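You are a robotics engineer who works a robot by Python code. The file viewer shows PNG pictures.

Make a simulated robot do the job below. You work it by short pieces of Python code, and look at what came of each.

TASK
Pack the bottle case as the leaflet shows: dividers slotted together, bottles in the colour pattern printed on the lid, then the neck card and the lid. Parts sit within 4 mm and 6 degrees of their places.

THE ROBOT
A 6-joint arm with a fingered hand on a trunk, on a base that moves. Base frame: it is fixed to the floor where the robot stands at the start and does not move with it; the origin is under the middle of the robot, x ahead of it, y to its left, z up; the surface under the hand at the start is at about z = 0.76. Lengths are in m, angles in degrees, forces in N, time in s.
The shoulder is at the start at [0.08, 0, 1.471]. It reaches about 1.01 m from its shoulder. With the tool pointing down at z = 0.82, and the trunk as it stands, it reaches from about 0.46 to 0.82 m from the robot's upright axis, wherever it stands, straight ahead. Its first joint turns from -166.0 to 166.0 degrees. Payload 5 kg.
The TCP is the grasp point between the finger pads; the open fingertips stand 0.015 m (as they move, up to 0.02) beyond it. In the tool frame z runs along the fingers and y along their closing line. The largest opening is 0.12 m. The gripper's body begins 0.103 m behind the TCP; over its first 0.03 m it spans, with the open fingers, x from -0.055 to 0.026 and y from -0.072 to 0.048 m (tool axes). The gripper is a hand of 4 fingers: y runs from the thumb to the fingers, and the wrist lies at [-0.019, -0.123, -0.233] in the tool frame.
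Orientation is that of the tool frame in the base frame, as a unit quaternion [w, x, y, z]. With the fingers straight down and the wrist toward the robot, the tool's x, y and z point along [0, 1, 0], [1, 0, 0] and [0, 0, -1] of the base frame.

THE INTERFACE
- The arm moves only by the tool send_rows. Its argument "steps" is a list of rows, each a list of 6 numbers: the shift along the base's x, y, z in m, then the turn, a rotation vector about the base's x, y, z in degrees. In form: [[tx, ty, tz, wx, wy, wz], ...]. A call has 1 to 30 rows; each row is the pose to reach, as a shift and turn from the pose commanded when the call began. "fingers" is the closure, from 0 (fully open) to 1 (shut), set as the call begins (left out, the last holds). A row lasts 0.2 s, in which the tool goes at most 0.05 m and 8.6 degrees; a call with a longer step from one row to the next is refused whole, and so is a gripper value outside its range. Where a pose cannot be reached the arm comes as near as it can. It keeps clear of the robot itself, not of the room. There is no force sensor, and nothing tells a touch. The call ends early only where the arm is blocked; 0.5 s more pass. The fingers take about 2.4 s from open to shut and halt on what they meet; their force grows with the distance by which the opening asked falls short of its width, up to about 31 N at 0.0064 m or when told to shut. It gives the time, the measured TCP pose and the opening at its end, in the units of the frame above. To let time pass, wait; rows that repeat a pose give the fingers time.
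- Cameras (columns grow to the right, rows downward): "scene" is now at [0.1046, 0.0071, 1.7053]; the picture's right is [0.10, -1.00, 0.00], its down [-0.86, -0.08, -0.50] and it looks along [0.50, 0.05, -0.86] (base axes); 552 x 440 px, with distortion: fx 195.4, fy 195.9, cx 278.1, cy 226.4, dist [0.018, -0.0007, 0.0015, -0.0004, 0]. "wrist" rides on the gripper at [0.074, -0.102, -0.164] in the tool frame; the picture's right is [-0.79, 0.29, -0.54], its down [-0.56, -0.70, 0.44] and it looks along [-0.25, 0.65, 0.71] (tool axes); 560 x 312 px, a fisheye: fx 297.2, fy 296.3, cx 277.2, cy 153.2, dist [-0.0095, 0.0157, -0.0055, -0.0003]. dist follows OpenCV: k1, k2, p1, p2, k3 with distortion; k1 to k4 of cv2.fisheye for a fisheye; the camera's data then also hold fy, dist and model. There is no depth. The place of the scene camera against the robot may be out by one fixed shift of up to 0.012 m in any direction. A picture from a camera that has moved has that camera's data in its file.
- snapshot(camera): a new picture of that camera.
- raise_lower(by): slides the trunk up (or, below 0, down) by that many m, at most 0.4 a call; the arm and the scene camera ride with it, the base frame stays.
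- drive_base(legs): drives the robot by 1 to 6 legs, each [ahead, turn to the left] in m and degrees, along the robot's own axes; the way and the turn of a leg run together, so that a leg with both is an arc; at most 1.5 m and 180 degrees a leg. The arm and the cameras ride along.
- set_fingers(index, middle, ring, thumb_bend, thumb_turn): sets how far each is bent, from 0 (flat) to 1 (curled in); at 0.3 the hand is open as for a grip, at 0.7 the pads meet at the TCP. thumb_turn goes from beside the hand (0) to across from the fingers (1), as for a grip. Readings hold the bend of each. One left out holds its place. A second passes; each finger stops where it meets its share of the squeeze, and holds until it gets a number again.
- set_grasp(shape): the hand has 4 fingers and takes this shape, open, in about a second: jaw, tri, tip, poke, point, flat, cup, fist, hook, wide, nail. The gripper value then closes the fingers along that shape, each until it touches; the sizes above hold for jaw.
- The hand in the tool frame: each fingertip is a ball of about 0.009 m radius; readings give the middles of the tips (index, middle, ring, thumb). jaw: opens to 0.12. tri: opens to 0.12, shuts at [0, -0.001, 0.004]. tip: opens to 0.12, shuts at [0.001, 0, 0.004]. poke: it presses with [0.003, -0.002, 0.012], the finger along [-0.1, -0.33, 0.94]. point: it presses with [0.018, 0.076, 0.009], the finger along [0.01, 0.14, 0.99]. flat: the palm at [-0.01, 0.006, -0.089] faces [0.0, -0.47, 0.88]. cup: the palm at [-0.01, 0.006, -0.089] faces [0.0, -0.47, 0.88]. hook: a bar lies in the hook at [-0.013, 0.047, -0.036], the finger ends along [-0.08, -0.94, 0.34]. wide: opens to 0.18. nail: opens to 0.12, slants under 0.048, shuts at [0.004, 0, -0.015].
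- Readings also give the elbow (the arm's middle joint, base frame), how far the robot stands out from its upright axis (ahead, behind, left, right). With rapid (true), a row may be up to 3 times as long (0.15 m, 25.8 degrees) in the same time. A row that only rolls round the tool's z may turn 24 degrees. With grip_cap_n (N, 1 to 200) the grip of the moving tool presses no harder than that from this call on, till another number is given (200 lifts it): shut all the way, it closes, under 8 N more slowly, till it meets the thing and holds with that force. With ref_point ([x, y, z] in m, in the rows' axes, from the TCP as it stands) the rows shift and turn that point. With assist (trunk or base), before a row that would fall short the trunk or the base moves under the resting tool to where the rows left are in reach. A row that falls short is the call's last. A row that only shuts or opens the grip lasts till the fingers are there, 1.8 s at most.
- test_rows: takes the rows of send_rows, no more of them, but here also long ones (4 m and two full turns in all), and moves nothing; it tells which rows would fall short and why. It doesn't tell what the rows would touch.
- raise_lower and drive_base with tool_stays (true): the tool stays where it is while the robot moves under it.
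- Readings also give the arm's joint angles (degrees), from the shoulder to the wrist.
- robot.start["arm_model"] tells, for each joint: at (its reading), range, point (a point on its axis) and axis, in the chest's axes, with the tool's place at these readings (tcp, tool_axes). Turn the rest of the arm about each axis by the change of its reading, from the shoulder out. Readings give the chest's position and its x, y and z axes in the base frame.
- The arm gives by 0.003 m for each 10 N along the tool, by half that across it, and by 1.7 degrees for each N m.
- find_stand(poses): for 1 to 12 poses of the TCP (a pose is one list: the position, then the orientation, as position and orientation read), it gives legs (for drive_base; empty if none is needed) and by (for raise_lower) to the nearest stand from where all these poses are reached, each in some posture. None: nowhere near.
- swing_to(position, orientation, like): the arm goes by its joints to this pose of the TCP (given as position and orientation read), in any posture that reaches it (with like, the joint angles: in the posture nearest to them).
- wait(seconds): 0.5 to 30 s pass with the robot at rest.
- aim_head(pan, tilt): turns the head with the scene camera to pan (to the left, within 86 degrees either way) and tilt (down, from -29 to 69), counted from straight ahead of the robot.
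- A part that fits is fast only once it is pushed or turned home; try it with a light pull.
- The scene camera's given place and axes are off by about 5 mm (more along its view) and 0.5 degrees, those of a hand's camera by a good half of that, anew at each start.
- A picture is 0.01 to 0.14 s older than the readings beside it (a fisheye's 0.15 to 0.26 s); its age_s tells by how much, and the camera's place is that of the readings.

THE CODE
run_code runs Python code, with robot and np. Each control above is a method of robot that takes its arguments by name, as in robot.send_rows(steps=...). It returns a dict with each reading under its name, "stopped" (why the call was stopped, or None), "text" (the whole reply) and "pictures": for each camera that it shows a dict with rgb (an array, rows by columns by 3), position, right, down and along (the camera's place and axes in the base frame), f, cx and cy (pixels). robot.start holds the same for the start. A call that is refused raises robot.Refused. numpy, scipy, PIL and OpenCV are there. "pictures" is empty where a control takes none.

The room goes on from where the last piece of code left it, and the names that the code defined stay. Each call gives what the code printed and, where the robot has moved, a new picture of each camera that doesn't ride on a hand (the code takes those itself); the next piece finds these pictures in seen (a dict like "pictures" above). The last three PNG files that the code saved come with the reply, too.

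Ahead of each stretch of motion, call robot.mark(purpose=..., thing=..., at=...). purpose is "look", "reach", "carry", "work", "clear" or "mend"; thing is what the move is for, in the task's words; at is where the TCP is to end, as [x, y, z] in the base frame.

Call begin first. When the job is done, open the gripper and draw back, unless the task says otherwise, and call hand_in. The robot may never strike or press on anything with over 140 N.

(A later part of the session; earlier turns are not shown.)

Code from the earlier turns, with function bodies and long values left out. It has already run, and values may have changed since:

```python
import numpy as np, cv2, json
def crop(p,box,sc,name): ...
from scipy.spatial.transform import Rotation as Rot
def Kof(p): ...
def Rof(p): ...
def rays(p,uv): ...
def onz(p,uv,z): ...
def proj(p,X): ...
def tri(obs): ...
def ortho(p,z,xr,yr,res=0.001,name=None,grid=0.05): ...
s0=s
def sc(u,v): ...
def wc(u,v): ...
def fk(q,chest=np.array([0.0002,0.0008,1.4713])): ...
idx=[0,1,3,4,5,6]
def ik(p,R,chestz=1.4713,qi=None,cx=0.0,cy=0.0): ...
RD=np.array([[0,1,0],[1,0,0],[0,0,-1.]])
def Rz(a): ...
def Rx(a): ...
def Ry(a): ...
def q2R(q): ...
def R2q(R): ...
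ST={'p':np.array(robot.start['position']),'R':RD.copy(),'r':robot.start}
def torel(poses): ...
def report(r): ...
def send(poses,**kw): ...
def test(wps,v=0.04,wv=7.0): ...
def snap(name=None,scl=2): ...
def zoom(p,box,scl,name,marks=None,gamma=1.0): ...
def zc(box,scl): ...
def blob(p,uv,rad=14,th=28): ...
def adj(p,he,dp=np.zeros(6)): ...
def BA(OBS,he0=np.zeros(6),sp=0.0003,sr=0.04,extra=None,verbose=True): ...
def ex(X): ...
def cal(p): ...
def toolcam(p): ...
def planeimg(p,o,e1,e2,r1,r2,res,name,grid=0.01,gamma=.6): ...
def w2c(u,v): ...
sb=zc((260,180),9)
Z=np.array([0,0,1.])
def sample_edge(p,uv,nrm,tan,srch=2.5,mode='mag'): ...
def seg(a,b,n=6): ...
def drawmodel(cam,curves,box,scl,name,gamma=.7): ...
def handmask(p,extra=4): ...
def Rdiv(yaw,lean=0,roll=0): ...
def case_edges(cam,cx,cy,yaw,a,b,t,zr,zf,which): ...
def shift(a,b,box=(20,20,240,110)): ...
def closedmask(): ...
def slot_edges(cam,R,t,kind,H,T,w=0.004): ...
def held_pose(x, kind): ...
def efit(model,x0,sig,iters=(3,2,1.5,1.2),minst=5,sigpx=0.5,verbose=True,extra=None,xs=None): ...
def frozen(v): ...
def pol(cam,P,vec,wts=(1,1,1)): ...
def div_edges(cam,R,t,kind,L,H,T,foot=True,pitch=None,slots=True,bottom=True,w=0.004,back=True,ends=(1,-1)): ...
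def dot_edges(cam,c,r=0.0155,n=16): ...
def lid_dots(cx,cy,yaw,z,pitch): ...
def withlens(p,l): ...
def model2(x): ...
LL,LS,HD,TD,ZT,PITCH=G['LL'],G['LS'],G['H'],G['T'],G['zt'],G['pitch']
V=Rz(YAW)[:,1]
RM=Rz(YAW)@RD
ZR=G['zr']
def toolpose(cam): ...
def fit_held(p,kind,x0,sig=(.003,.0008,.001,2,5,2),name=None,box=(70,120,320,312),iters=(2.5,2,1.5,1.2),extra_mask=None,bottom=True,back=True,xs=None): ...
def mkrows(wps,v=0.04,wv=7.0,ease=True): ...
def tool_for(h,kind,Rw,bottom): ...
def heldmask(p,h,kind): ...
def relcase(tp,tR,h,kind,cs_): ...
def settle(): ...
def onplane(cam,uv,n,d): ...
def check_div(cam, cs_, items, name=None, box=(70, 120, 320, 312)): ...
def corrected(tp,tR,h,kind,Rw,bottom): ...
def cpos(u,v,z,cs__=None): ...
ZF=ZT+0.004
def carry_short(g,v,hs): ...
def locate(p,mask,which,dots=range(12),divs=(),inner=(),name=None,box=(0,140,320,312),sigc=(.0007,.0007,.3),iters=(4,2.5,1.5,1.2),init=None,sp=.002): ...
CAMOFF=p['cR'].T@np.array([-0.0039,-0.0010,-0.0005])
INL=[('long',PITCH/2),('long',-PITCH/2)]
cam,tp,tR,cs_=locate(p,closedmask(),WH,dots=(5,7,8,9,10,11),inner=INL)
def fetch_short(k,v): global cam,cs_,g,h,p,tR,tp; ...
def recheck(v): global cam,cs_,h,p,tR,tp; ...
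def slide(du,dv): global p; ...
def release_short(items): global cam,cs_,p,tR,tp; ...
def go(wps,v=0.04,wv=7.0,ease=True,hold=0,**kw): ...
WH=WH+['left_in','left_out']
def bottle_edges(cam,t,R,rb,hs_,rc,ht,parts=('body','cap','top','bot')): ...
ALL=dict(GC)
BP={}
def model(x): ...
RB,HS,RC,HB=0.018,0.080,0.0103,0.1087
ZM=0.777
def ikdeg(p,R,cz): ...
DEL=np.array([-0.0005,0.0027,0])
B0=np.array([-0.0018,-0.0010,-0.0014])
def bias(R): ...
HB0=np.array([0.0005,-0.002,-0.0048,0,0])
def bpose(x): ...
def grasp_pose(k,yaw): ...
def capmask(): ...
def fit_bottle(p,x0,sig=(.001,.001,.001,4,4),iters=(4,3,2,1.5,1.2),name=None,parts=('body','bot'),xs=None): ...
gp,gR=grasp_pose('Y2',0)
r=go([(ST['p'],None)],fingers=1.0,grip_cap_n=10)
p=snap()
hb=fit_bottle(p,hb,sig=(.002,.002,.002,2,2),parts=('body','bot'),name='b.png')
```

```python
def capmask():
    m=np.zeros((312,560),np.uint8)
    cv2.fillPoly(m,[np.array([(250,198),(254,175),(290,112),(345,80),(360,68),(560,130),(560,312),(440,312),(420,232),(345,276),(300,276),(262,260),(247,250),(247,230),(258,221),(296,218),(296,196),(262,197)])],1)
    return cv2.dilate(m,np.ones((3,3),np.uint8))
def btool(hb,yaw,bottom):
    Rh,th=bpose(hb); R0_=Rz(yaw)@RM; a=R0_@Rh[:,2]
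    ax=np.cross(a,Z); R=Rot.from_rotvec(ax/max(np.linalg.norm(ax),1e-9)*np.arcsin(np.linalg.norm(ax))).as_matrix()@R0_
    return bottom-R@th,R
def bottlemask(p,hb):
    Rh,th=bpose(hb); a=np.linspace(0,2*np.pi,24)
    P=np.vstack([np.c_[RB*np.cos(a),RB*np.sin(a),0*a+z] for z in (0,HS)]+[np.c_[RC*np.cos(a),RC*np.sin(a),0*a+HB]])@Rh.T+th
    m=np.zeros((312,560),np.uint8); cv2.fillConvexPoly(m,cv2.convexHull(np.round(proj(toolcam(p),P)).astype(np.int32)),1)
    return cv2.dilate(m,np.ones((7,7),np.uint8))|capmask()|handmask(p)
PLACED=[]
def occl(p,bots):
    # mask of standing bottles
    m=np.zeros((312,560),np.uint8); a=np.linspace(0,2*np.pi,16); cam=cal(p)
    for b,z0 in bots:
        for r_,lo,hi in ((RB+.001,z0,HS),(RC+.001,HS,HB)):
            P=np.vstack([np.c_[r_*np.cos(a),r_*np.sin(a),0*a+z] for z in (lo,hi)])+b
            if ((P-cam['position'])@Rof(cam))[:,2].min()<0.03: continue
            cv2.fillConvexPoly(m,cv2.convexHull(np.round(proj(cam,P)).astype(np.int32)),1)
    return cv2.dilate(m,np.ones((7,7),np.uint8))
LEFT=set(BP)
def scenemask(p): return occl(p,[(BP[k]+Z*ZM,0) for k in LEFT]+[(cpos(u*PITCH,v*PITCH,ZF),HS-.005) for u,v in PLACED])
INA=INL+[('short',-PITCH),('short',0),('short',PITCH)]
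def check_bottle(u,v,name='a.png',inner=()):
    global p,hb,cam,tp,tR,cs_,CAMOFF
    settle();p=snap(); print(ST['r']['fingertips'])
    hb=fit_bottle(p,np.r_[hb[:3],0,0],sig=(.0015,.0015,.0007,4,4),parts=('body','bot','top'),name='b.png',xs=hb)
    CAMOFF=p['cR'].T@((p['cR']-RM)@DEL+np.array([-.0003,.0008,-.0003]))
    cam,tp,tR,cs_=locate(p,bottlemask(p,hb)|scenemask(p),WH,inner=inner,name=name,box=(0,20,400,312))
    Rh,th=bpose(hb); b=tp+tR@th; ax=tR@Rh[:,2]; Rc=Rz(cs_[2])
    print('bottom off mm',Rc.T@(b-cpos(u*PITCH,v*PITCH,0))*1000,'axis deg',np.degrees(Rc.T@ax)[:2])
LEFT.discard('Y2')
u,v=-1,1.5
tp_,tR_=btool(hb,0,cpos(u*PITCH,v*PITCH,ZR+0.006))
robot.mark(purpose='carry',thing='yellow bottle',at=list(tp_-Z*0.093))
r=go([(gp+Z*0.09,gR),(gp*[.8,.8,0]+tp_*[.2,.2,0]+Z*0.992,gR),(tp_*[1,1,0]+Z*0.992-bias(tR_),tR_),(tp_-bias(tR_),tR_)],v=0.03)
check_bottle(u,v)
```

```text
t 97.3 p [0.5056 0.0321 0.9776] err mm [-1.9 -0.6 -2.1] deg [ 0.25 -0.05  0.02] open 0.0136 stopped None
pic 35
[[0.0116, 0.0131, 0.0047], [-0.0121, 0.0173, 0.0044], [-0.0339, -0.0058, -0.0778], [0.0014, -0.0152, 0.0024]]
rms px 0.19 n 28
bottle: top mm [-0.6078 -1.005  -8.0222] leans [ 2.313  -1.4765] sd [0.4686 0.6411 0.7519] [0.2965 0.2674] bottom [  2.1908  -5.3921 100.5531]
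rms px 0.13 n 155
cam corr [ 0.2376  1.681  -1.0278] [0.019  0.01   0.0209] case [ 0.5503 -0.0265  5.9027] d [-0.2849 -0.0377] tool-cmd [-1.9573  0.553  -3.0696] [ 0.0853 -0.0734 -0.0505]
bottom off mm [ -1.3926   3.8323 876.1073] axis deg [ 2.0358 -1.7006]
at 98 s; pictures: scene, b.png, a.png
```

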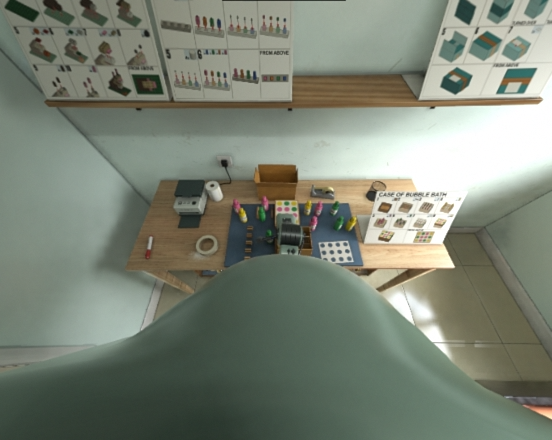

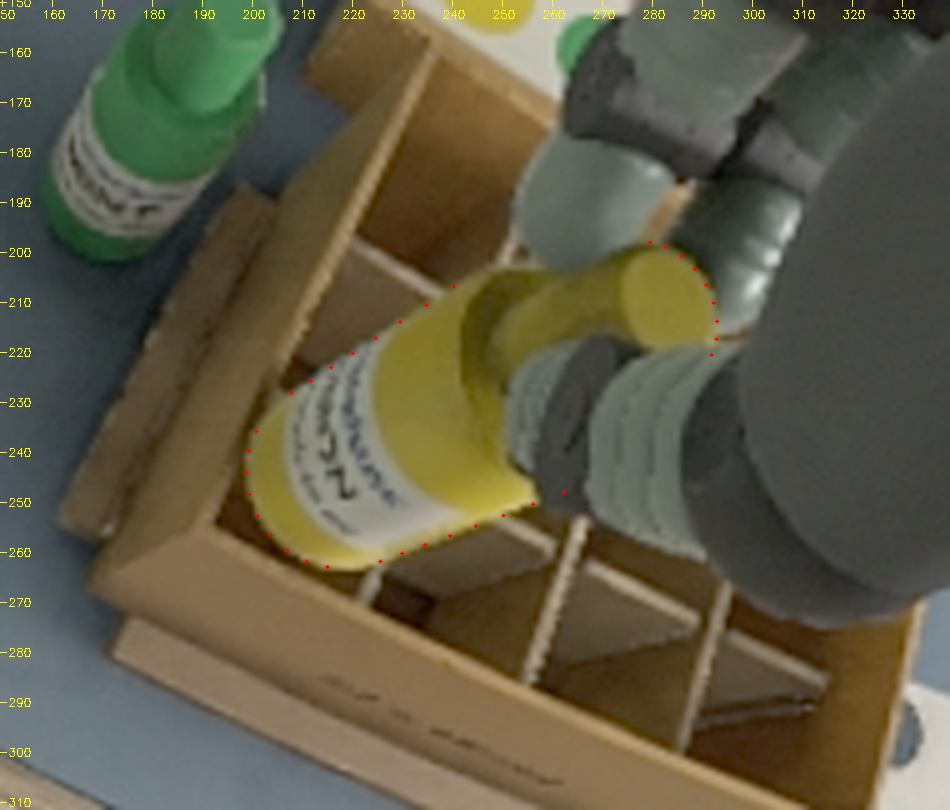

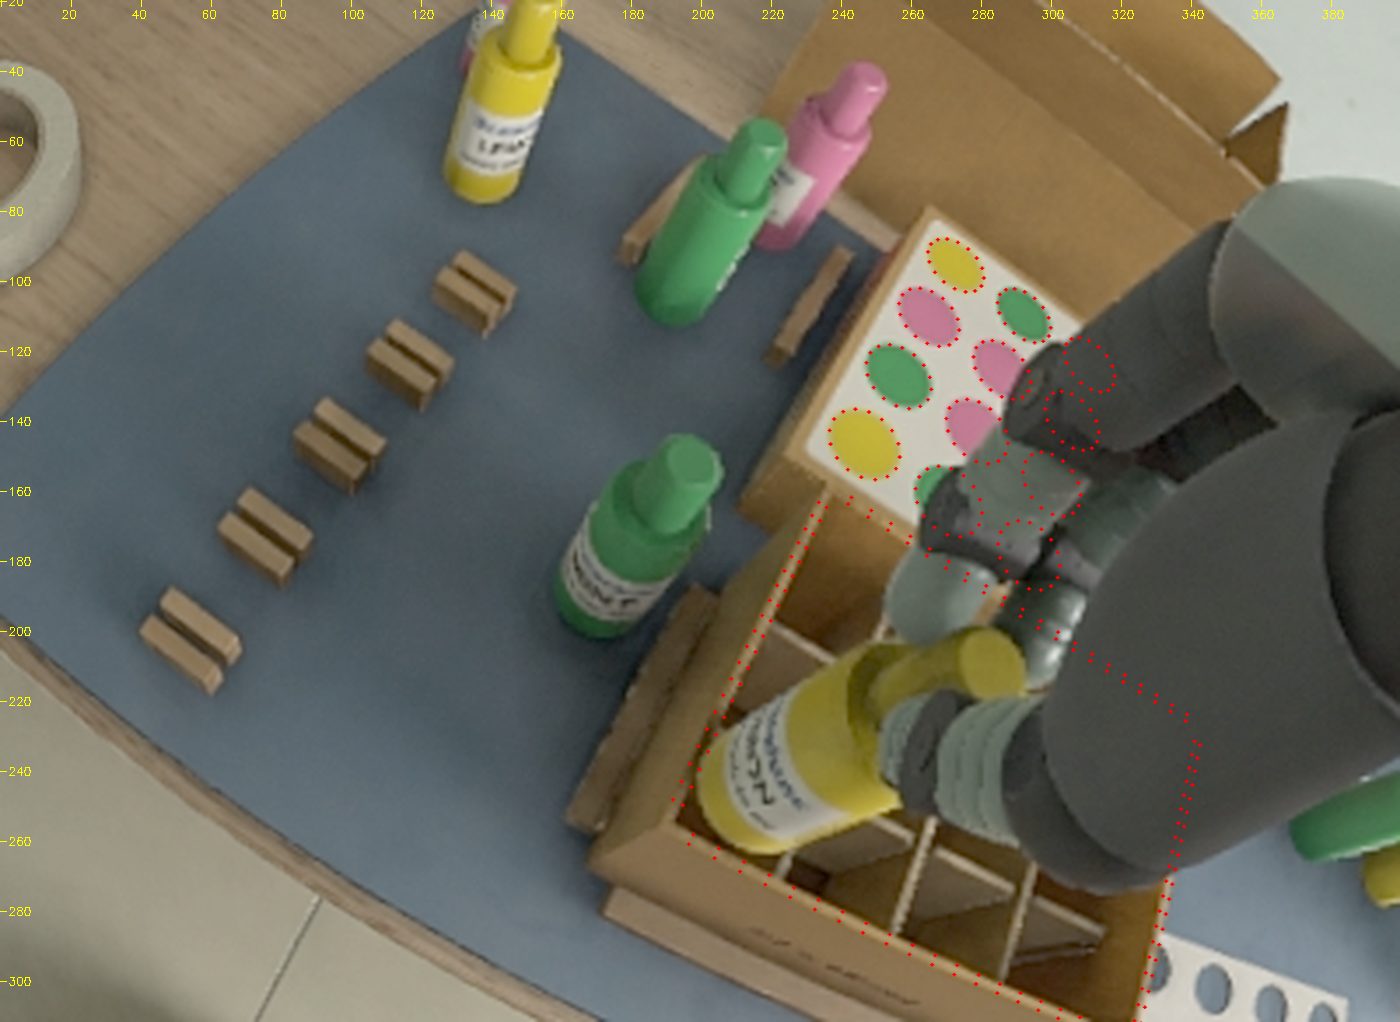

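```python
HB0=np.array([0.0,-0.002,-0.0058,0,0])
hb=fit_bottle(p,np.r_[hb[:2],-0.0058,0,0],sig=(.0015,.0015,.0004,4,4),parts=('body','bot','top'),xs=hb)
def lower_bottle(u,v,zend=0.7845):
    global p
    Rh,th=bpose(hb); a=tR@Rh[:,2]; ax=np.cross(a,Z); dR=Rot.from_rotvec(ax).as_matrix()
    b=tp+tR@th; z0=min(b[2],0.8755)
    Rn=dR@tR; pn=cpos(u*PITCH,v*PITCH,z0)-Rn@th
    pb,Rb=ST['p']+pn-tp,dR@ST['R']; D=z0-zend
    ds=[0.003,0.009,0.016,0.022,0.028,0.034,0.045,0.060,0.074,D-0.006,D-0.0015,D]
    send([(pb+Z*max(b[2]-z0,0)*.5,Rb)]+[(pb-Z*d,Rb) for d in ds])
    p=snap('a.png')
lower_bottle(u,v)
h2=fit_bottle(p,hb,sig=(.002,.002,.004,.5,.5),parts=('top',),name='b.png',iters=(3,2,1.5))
```

```text
rms px 0.26 n 28
bottle: top mm [-1.5153  0.5291 -6.034 ] leans [ 2.8649 -1.755 ] sd [0.4074 0.4735 0.4745] [0.265  0.2712] bottom [  1.8096  -4.904  102.4792]
t 100.7 p [0.5026 0.0303 0.8869] err mm [-1.2 -2.1 -3.3] deg [-0.09 -0.21  0.1 ] open 0.0127 stopped None
pic 36
rms px 0.40 n 6
bottle: top mm [-2.0706  0.2875 -5.7525] leans [ 2.8456 -1.7455] sd [1.1574 1.4677 2.0521] [0.5003 0.4999] bottom [  1.2362  -5.109  102.7631]
at 101 s; pictures: scene, a.png, b.png
```

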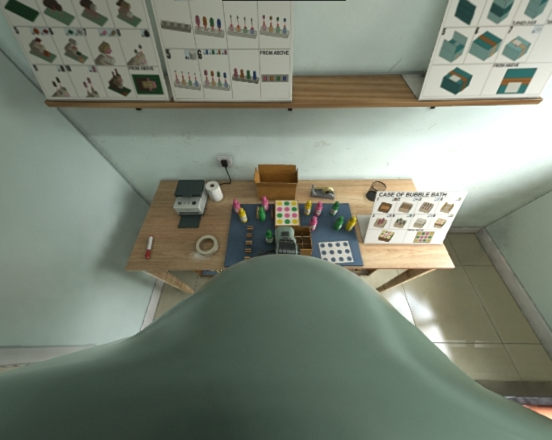

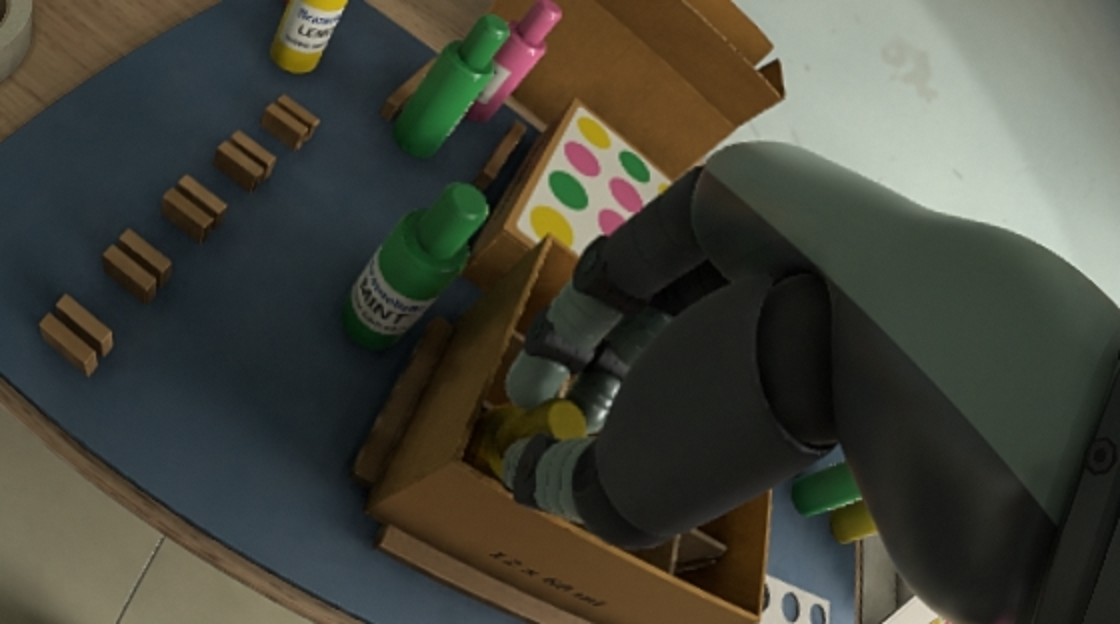

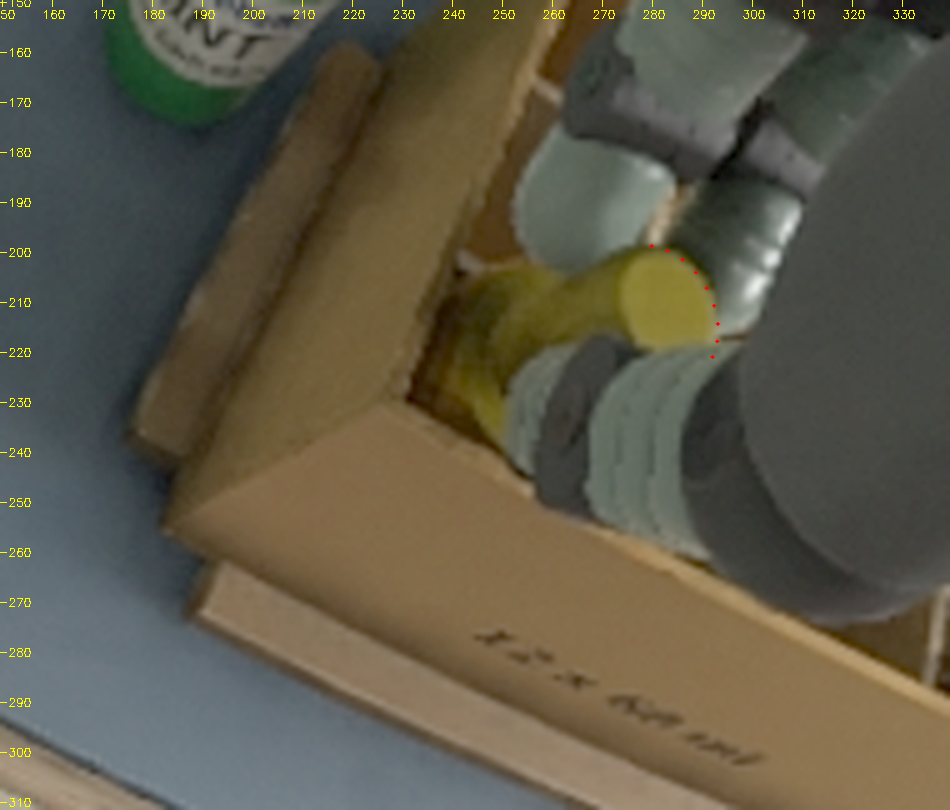

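```python
HBL=np.array([-0.0012,0.0002,-0.0058,2.6,-1.0])  # usual in-hand pose
def release_bottle(u,v,thing,cl=0.78):
    robot.mark(purpose='clear',thing=thing,at=list(ST['p']+Z*0.04))
    r=go([(ST['p'],None)],fingers=cl); print(r['fingertips']); PLACED.append((u,v))
    r=send([(ST['p']+Z*d,ST['R']) for d in (0.008,0.022,0.038)])
    return snap('c.png')
def reach_bottle(k,yaw,thing,cl=0.66):
    global gp,gR,p,hb
    gp,gR=grasp_pose(k,yaw)
    robot.mark(purpose='reach',thing=thing,at=list(gp))
    d=(ST['p']-gp)*[1,1,0]; d/=np.linalg.norm(d)
    go([(ST['p']*[1,1,0]-d*0.02+Z*0.935,None),(gp*[1,1,0]+d*0.02+Z*0.935,gR),(gp+Z*0.035,gR),(gp,gR)],v=0.042,wv=7.5,fingers=cl)
    p=snap()
    hb=fit_bottle(p,HB0,sig=(.004,.004,.001,.2,.2),parts=('body','bot','top'),iters=(5,3,2,1.5,1.2))
    off=hb[:2]-HB0[:2]
    if np.linalg.norm(off)>0.006: crop(p,(0,0,560,312),2,'a.png'); raise RuntimeError('offset')
    if np.linalg.norm(off)>0.003:
        gp=gp+gR@np.r_[off,0]; go([(gp,gR)],fingers=cl)
def take_bottle(k,u,v,yaw,thing):
    global hb
    r=go([(ST['p'],None)],fingers=1.0,grip_cap_n=10); print(r['fingertips'])
    if r['opening']<0.008: raise RuntimeError('missed')
    LEFT.discard(k); hb=HBL.copy()
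    tp_,tR_=btool(hb,yaw,cpos(u*PITCH,v*PITCH,ZR+0.007)); tp_=tp_-bias(tR_)
    robot.mark(purpose='carry',thing=thing,at=list(tp_-Z*0.093))
    d=(tp_-gp)*[1,1,0]; d/=np.linalg.norm(d); zt=1.008
    go([(gp+Z*0.10,gR),(gp*[1,1,0]+d*0.012+Z*zt,gR),(tp_*[1,1,0]-d*0.008+Z*zt,tR_),(tp_*[1,1,0]+Z*(zt-0.008),tR_),(tp_,tR_)],v=0.036,wv=7)
    check_bottle(u,v)
release_bottle(u,v,'yellow bottle',0.7)
reach_bottle('Y1',0,'yellow bottle')
u,v=1,1.5
take_bottle('Y1',u,v,0,'yellow bottle')
```

```text
t 102.4 p [0.5025 0.0303 0.8873] err mm [-1.3 -2.1 -2.9] deg [-0.09 -0.21  0.1 ] open 0.0367 stopped None
[[0.0124, 0.0265, 0.0042], [-0.012, 0.0277, 0.0048], [-0.0335, -0.008, -0.0662], [-0.0002, -0.0284, 0.0029]]
t 103.4 p [0.5019 0.0322 0.9259] err mm [-1.9 -0.2 -2.3] deg [-0.08 -0.21  0.01] open 0.0367 stopped None
pic 37
t 105.9 p [0.6909 0.2695 0.8796] err mm [-2.3 -1.8 -1.7] deg [-0.08 -0.09 -0.07] open 0.0408 stopped None
pic 38
rms px 0.31 n 29
bottle: top mm [ 1.3422 -4.2066 -5.8862] leans [-0.1638 -0.2437] sd [0.4228 0.5336 0.727 ] [0.211  0.2277] bottom [  1.8046  -3.8958 102.8124]
t 107.6 p [0.6907 0.269  0.8795] err mm [-2.5 -2.3 -1.8] deg [ 0.01 -0.16 -0.07] open 0.0138 stopped None
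[[0.0104, 0.0134, 0.0051], [-0.0117, 0.0134, 0.0045], [-0.0335, -0.0083, -0.0672], [0.0011, -0.0185, 0.003]]
t 110.8 p [0.5862 0.0401 0.9801] err mm [-1.  -2.2 -2.3] deg [-0.19 -0.03  0.18] open 0.0115 stopped None
pic 39
[[0.011, 0.012, 0.0046], [-0.0108, 0.0124, 0.0039], [-0.033, -0.0053, -0.078], [0.0002, -0.0185, 0.0023]]
rms px 0.17 n 29
bottle: top mm [ 0.1984 -2.6035 -5.6899] leans [0.6432 0.7736] sd [0.4129 0.5327 0.6575] [0.2443 0.2368] bottom [ -1.2691  -3.8237 102.9933]
rms px 0.19 n 119
cam corr [0.9785 0.563  0.6413] [-0.0034 -0.0198 -0.0197] case [ 0.5503 -0.0266  5.943 ] d [-0.2481 -0.0709] tool-cmd [-0.9372 -1.4783 -3.7223] [-0.2068 -0.005   0.1387]
bottom off mm [  1.7123  -2.8971 875.6874] axis deg [-1.9403  1.9779]
at 111 s; pictures: scene, c.png, b.png, a.png
```

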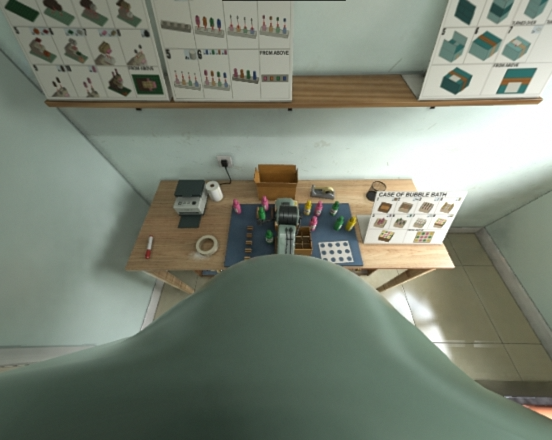

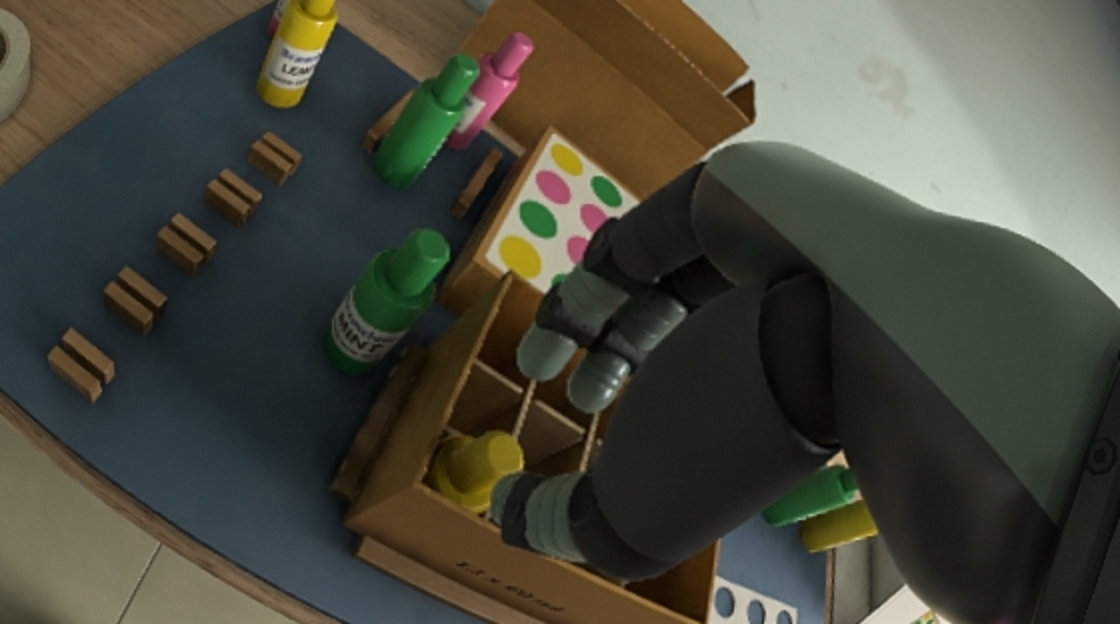

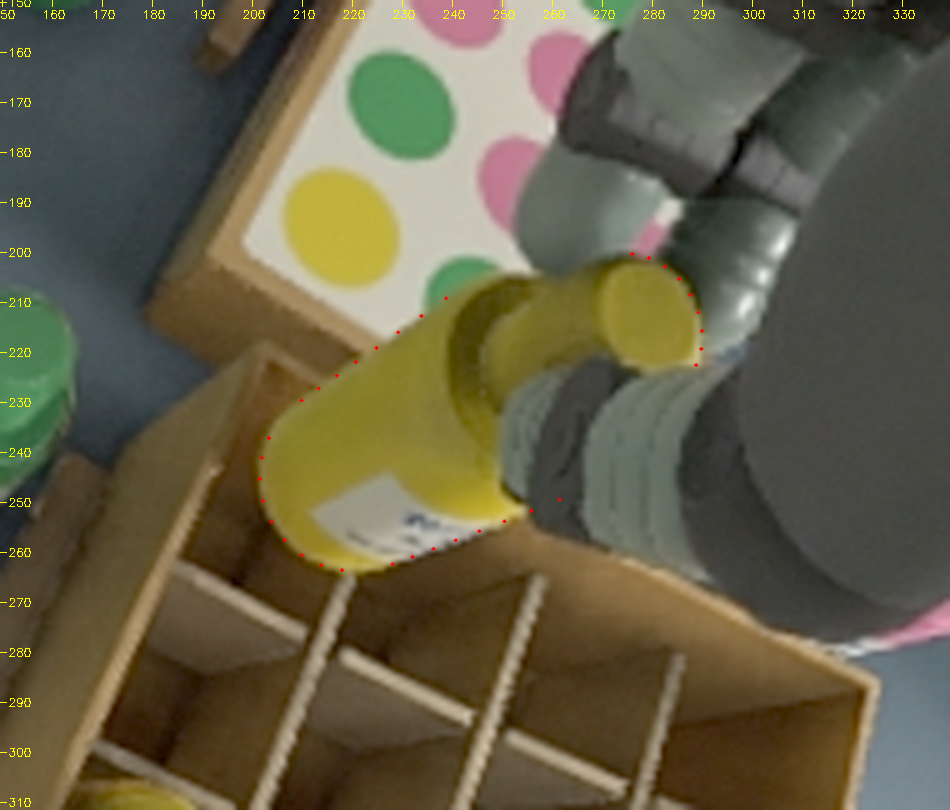

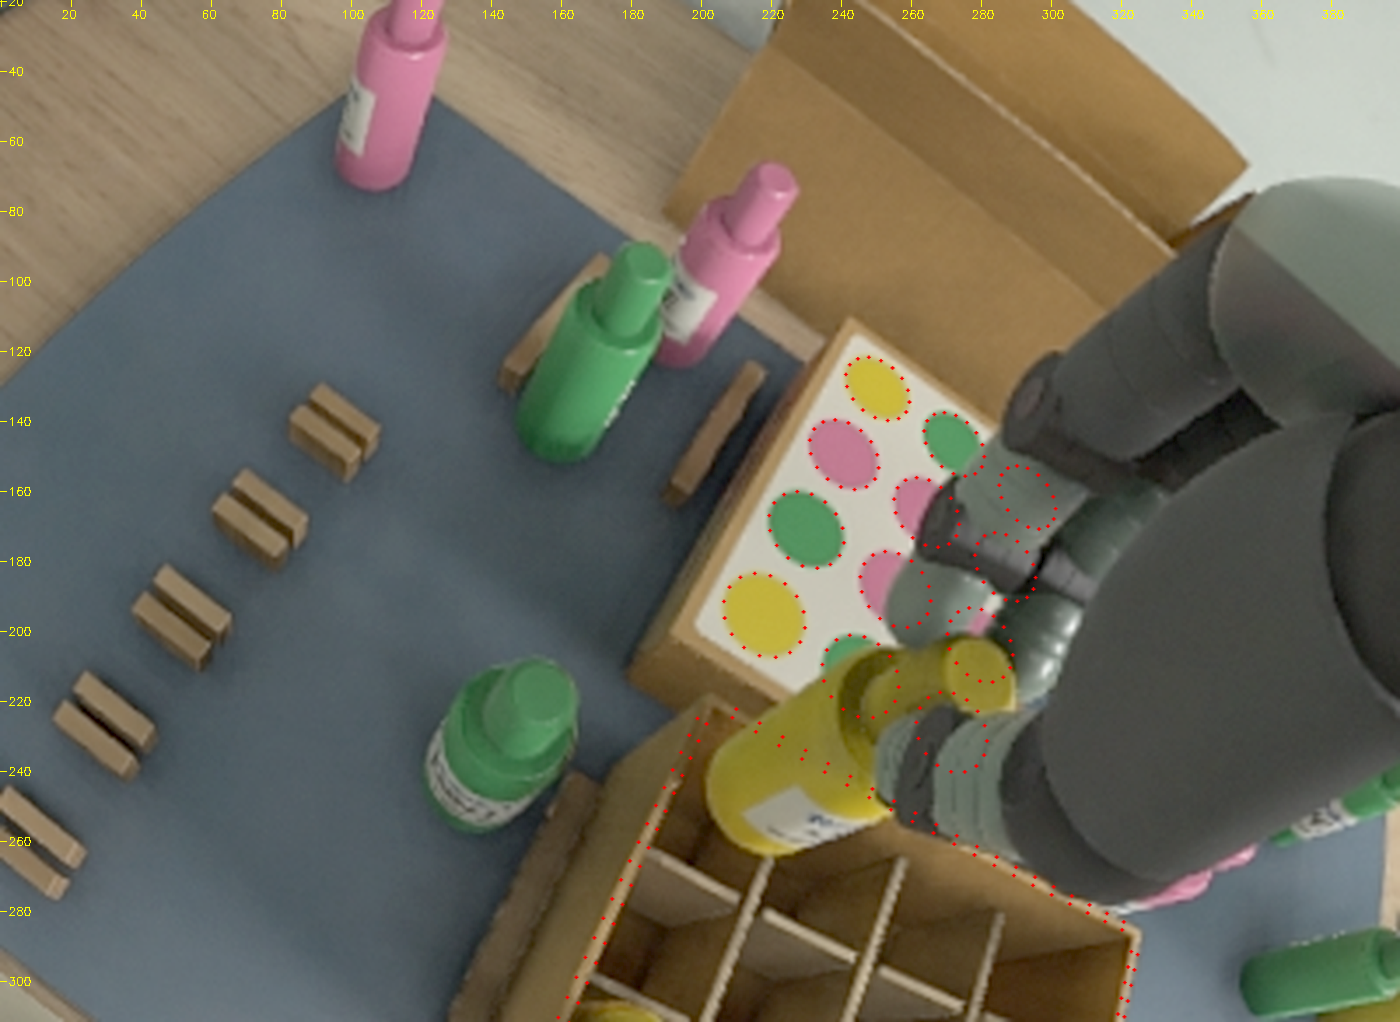

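```python
HBL=np.array([-0.0004,-0.0015,-0.0058,1.4,0.0]); B0=np.array([-0.0017,-0.0012,-0.002])
def put_bottle(u,v,zend=0.7845):
    lower_bottle(u,v,zend)
    h2=fit_bottle(p,hb,sig=(.002,.002,.004,.5,.5),parts=('top',),iters=(3,2,1.5))
    uv=proj(toolcam(p),np.array([hb[:3],h2[:3]])); d=np.linalg.norm(uv[0]-uv[1]); e=np.array(ST['r']['position'])-ST['p']
    print('cap moved px',round(d,2))
    if d>2.5 or e[2]>0.002: raise RuntimeError('check seat')
put_bottle(u,v)
```

```text
t 114.4 p [0.5871 0.0411 0.8895] err mm [-2.  -0.8 -1.8] deg [-0.04  0.12  0.12] open 0.0123 stopped None
pic 40
rms px 0.19 n 7
bottle: top mm [ 0.3666 -2.3699 -5.8306] leans [0.6348 0.7685] sd [1.0456 1.4251 2.045 ] [0.4998 0.4996] bottom [ -1.0912  -3.5742 102.853 ]
cap moved px 0.46
at 114 s; pictures: scene, a.png
```

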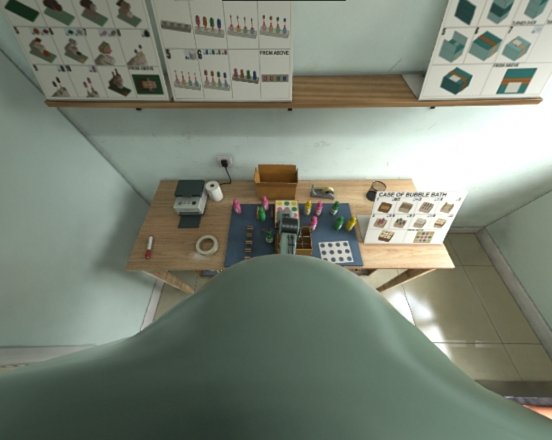

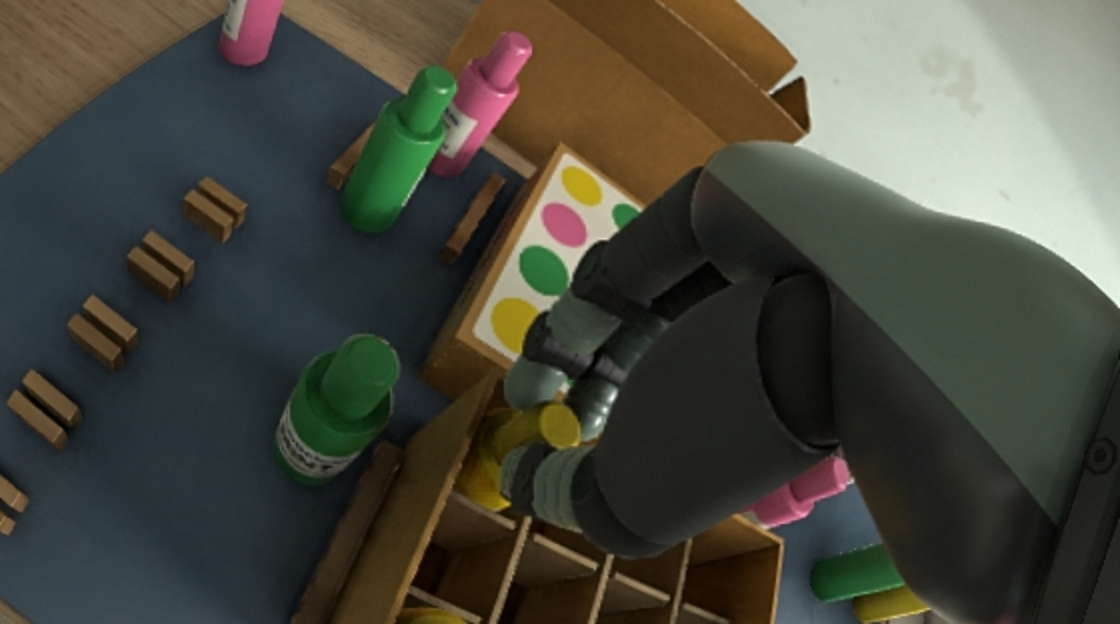

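```python
release_bottle(u,v,'yellow bottle',0.7)
reach_bottle('Y3',0,'yellow bottle')
u,v=1,-1.5
take_bottle('Y3',u,v,0,'yellow bottle')
```

```text
t 115.9 p [0.5872 0.0411 0.8899] err mm [-1.9 -0.8 -1.4] deg [-0.04  0.12  0.12] open 0.0372 stopped None
[[0.012, 0.0265, 0.0051], [-0.0109, 0.0273, 0.0049], [-0.0324, -0.0087, -0.0658], [-0.0004, -0.0286, 0.0027]]
t 116.9 p [0.5865 0.0415 0.9284] err mm [-2.6 -0.4 -0.9] deg [-0.12  0.03  0.12] open 0.0367 stopped None
pic 41
t 119.2 p [ 0.7793 -0.0935  0.8815] err mm [-0.7  0.1 -0.4] deg [0.24 0.09 0.02] open 0.041 stopped None
pic 42
rms px 0.29 n 29
bottle: top mm [-0.4605 -1.874  -3.4545] leans [-0.0955  0.2455] sd [0.5253 0.662  0.9791] [0.2052 0.2384] bottom [ -0.9262  -1.6929 105.2443]
t 120.9 p [ 0.7792 -0.0932  0.8815] err mm [-0.8  0.4 -0.4] deg [0.24 0.09 0.02] open 0.0131 stopped None
[[0.0118, 0.0112, 0.0037], [-0.0111, 0.0139, 0.0047], [-0.0329, -0.0074, -0.0679], [-0.0003, -0.0193, 0.0029]]
t 123.7 p [ 0.5996 -0.0838  0.9812] err mm [-2.1 -0.9 -1.9] deg [ 0.18 -0.13 -0.14] open 0.0106 stopped None
pic 43
[[0.0117, 0.011, 0.0048], [-0.0118, 0.0141, 0.0049], [-0.0333, -0.0055, -0.0764], [0.001, -0.0177, 0.0024]]
rms px 0.28 n 29
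bottle: top mm [-0.346  -4.2118 -5.9797] leans [-0.0755  0.1265] sd [0.4409 0.5326 0.6599] [0.2496 0.2591] bottom [ -0.5859  -4.0687 102.7199]
rms px 0.14 n 276
cam corr [-1.5773  0.3375 -0.1475] [-0.0051  0.063   0.0189] case [ 0.5503 -0.0265  5.8641] d [-0.2758 -0.0466] tool-cmd [-2.1303 -0.4556 -3.0556] [ 0.169   0.0081 -0.199 ]
bottom off mm [ -0.1413   0.9377 877.3021] axis deg [-1.4842 -0.0362]
at 124 s; pictures: scene, c.png, b.png, a.png
```

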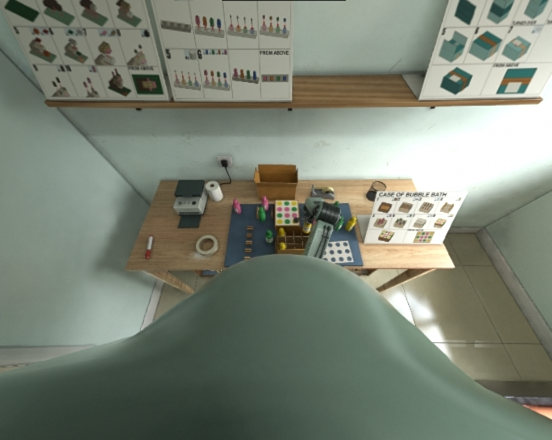

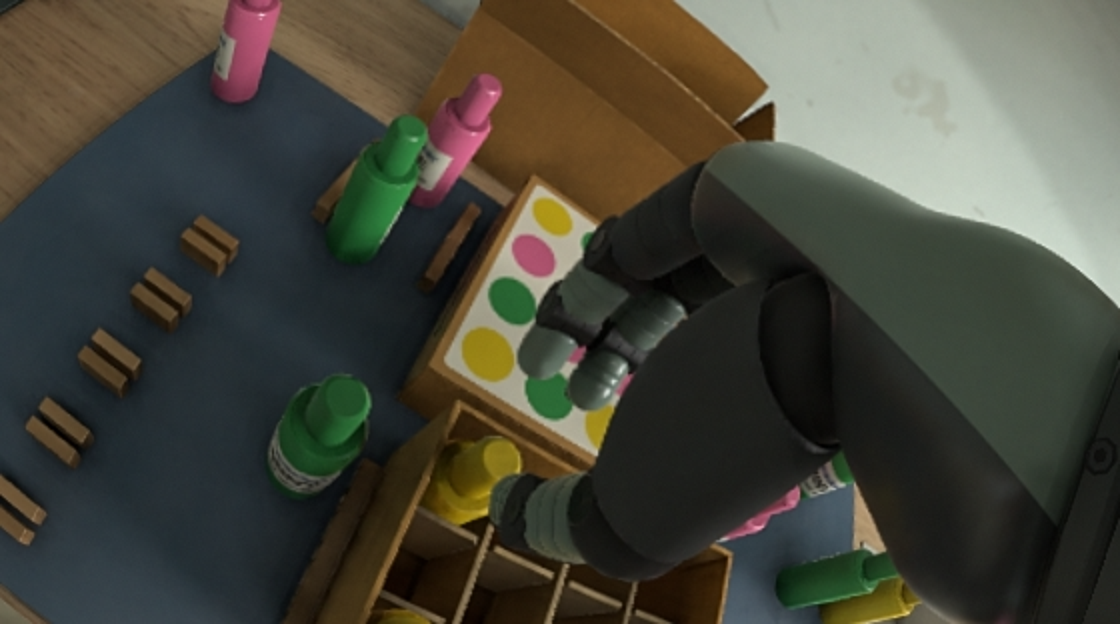

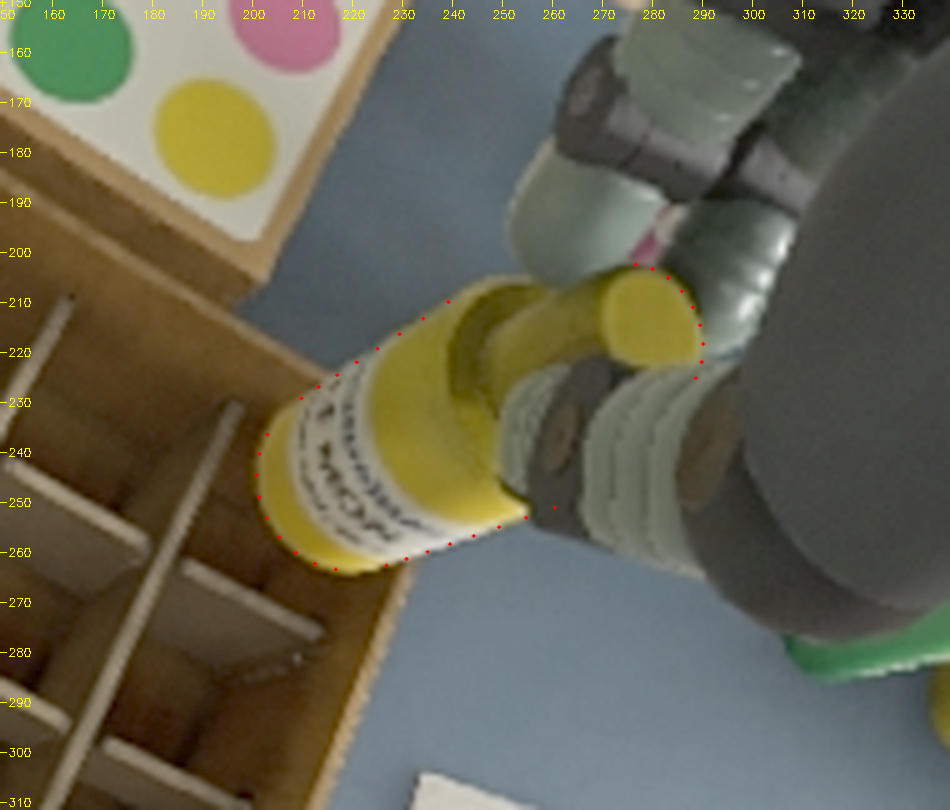

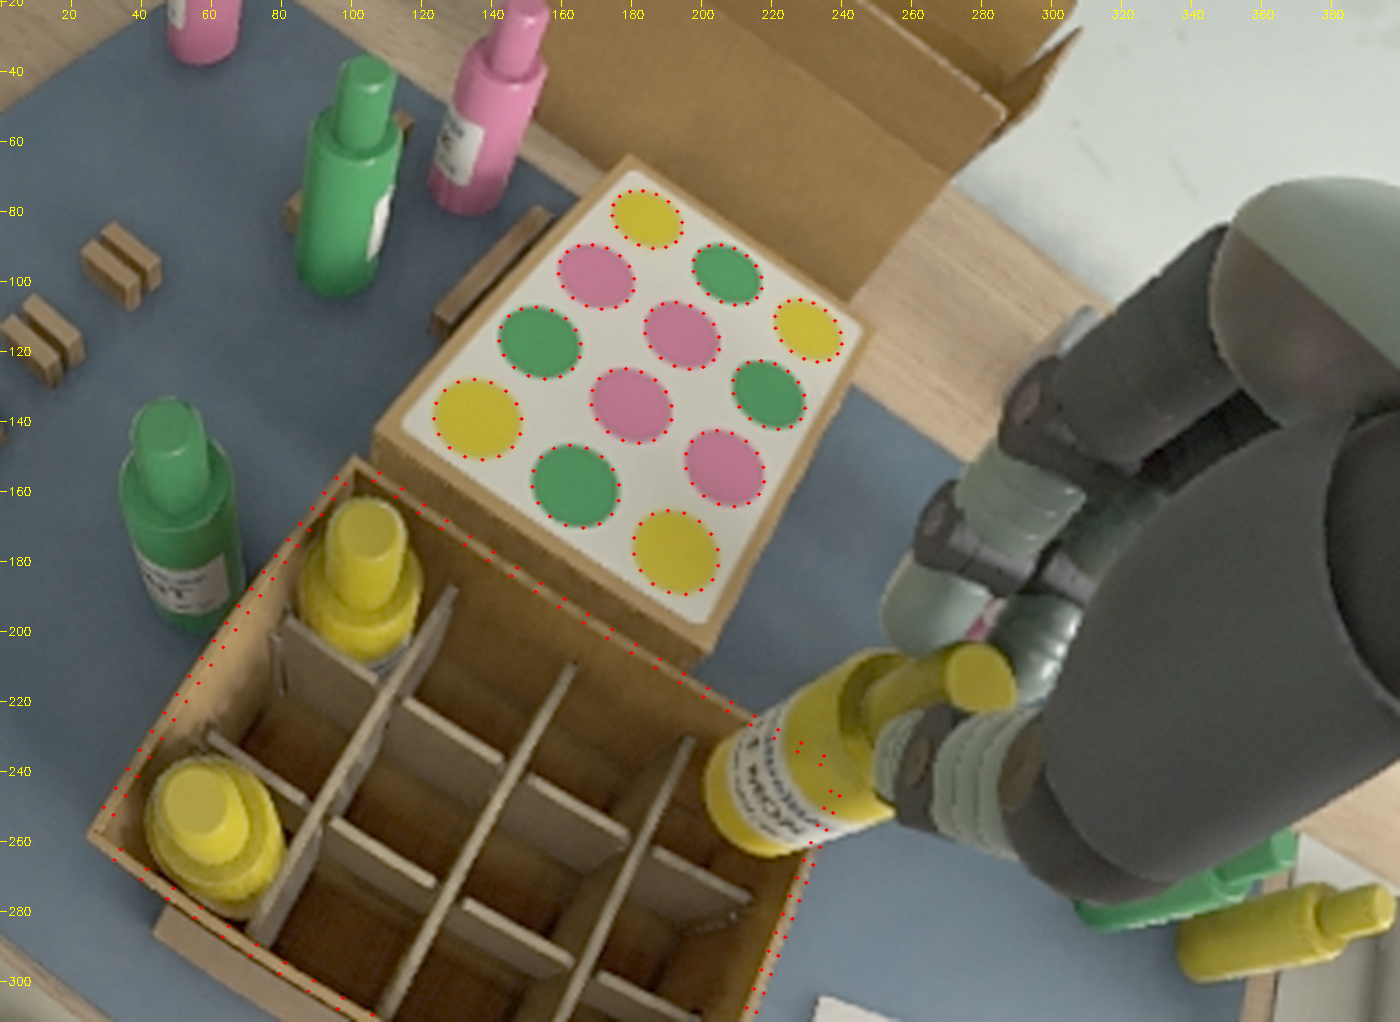

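```python
put_bottle(u,v)
bl,e=tri([(ALL[23],wc(559,147)),(ALL[28],wc(567,123)),(ALL[32],wc(578,107)),(s0,(366.8,240))]); print('leaflet bottom left',bl,e)
br=onz(s0,(450,240),bl[2])[0]; print('bottom right',br)
d=(br-bl)/np.linalg.norm(br-bl)
print('top left',onplane(s0,[(380.5,185.5)],d,bl@d))
print('plate corner',tri([(ALL[23],wc(397,36)),(ALL[28],wc(412,21)),(s0,sb(897,282))]))
```

```text
t 127.0 p [ 0.6027 -0.0847  0.8889] err mm [-1.9 -1.2 -1.4] deg [ 0.21 -0.07 -0.14] open 0.0114 stopped None
pic 44
rms px 0.39 n 6
bottle: top mm [-1.1146 -4.4283 -6.2724] leans [-0.0842  0.1442] sd [1.1357 1.4535 2.1132] [0.4999 0.5002] bottom [ -1.3882  -4.2685 102.4271]
cap moved px 1.27
leaflet bottom left [ 0.609  -0.4163  0.7697] [array([-0.2, -1.5]), array([-0.9,  0.2]), array([1. , 0.3]), array([-0.2,  0.3])]
bottom right [ 0.6542 -0.85    0.7697]
top left [[ 0.761  -0.4004  1.0242]]
plate corner (array([ 0.7966, -0.3993,  0.7635]), [array([ 0.1, -1.3]), array([-0.6, -0.9]), array([-0.2,  0.8])])
at 127 s; pictures: scene, a.png
```

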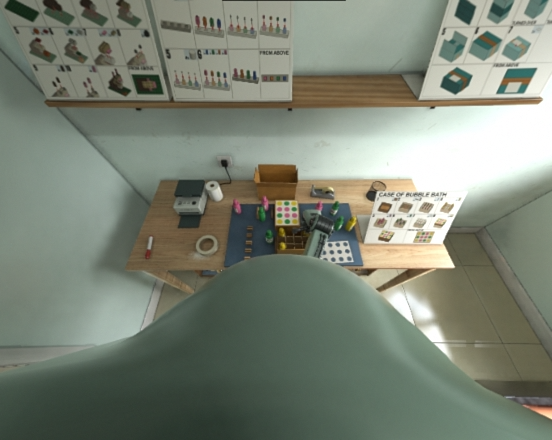

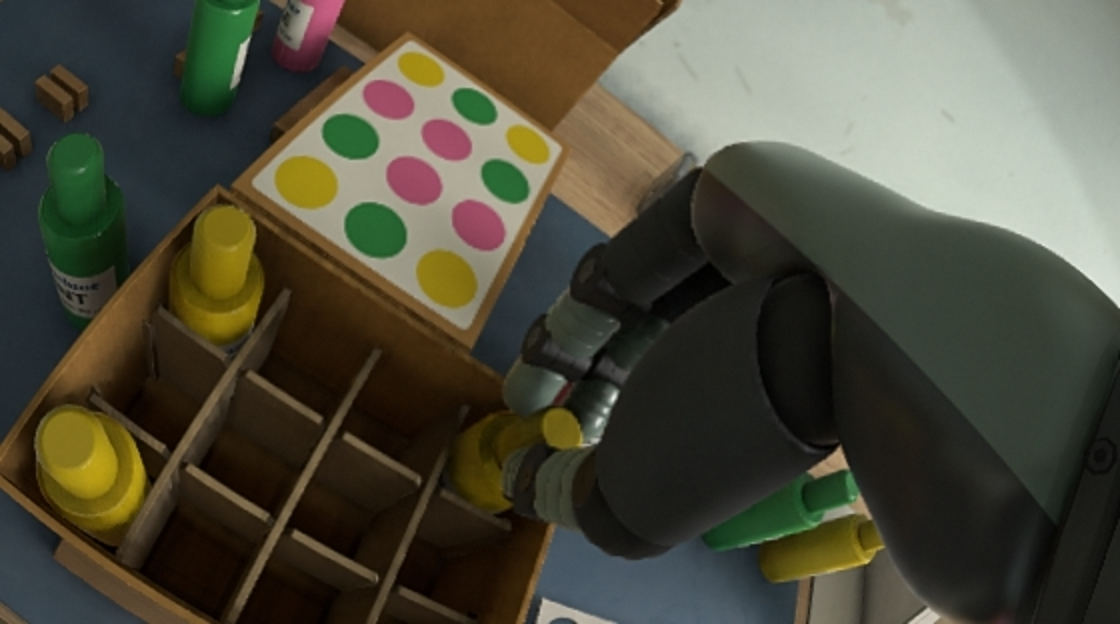

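```python
HBL=np.array([-0.0003,-0.0025,-0.0058,0.8,0.0])
release_bottle(u,v,'yellow bottle',0.7)
reach_bottle('Y4',5,'yellow bottle')
crop(p,(0,0,560,312),2,'d.png')
u,v=-1,-1.5
take_bottle('Y4',u,v,0,'yellow bottle')
```

```text
t 128.7 p [ 0.6027 -0.0848  0.8888] err mm [-1.9 -1.3 -1.5] deg [ 0.21 -0.07 -0.14] open 0.0368 stopped None
[[0.0115, 0.0277, 0.0046], [-0.0115, 0.0271, 0.0039], [-0.0332, -0.0075, -0.0662], [-0.0003, -0.028, 0.0029]]
t 129.7 p [ 0.6026 -0.0838  0.9259] err mm [-2.  -0.3 -2.4] deg [ 0.21 -0.07 -0.14] open 0.0368 stopped None
pic 45
t 132.2 p [ 0.6943 -0.3335  0.8805] err mm [-0.6 -1.7 -1.4] deg [-0.09  0.07 -0.27] open 0.0403 stopped None
pic 46
rms px 0.30 n 28
bottle: top mm [ 0.6714  0.4193 -5.3011] leans [0.0208 0.0522] sd [0.3673 0.5062 0.7099] [0.1756 0.1689] bottom [  0.5723   0.3797 103.3988]
t 134.3 p [ 0.6942 -0.3334  0.8807] err mm [-0.7 -1.6 -1.2] deg [-0.09  0.07 -0.11] open 0.0121 stopped None
[[0.0117, 0.0116, 0.0053], [-0.0106, 0.016, 0.0053], [-0.0324, -0.0079, -0.0734], [0.0002, -0.0167, 0.0029]]
t 137.8 p [ 0.5188 -0.0924  0.9818] err mm [-0.5 -0.9 -1.4] deg [-0.13  0.23  0.02] open 0.0116 stopped None
pic 47
[[0.0116, 0.0114, 0.005], [-0.0106, 0.016, 0.0053], [-0.034, -0.0053, -0.0774], [0.0002, -0.0167, 0.0029]]
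rms px 0.31 n 29
bottle: top mm [-1.0634 -1.6579 -6.7533] leans [ 1.2762 -1.2496] sd [0.5823 0.8251 1.0612] [0.3331 0.3023] bottom [  1.3065  -4.0788 101.8939]
rms px 0.14 n 264
cam corr [-2.3247  1.2201 -1.1539] [-0.004   0.0386 -0.0438] case [ 0.5502 -0.0267  5.8975] d [-0.3339 -0.1802] tool-cmd [-2.1515 -0.6932 -3.0859] [-0.1066  0.1635 -0.0821]
bottom off mm [ -0.7418   2.1537 878.1531] axis deg [ 0.6464 -1.1614]
at 138 s; pictures: scene, d.png, b.png, a.png
```

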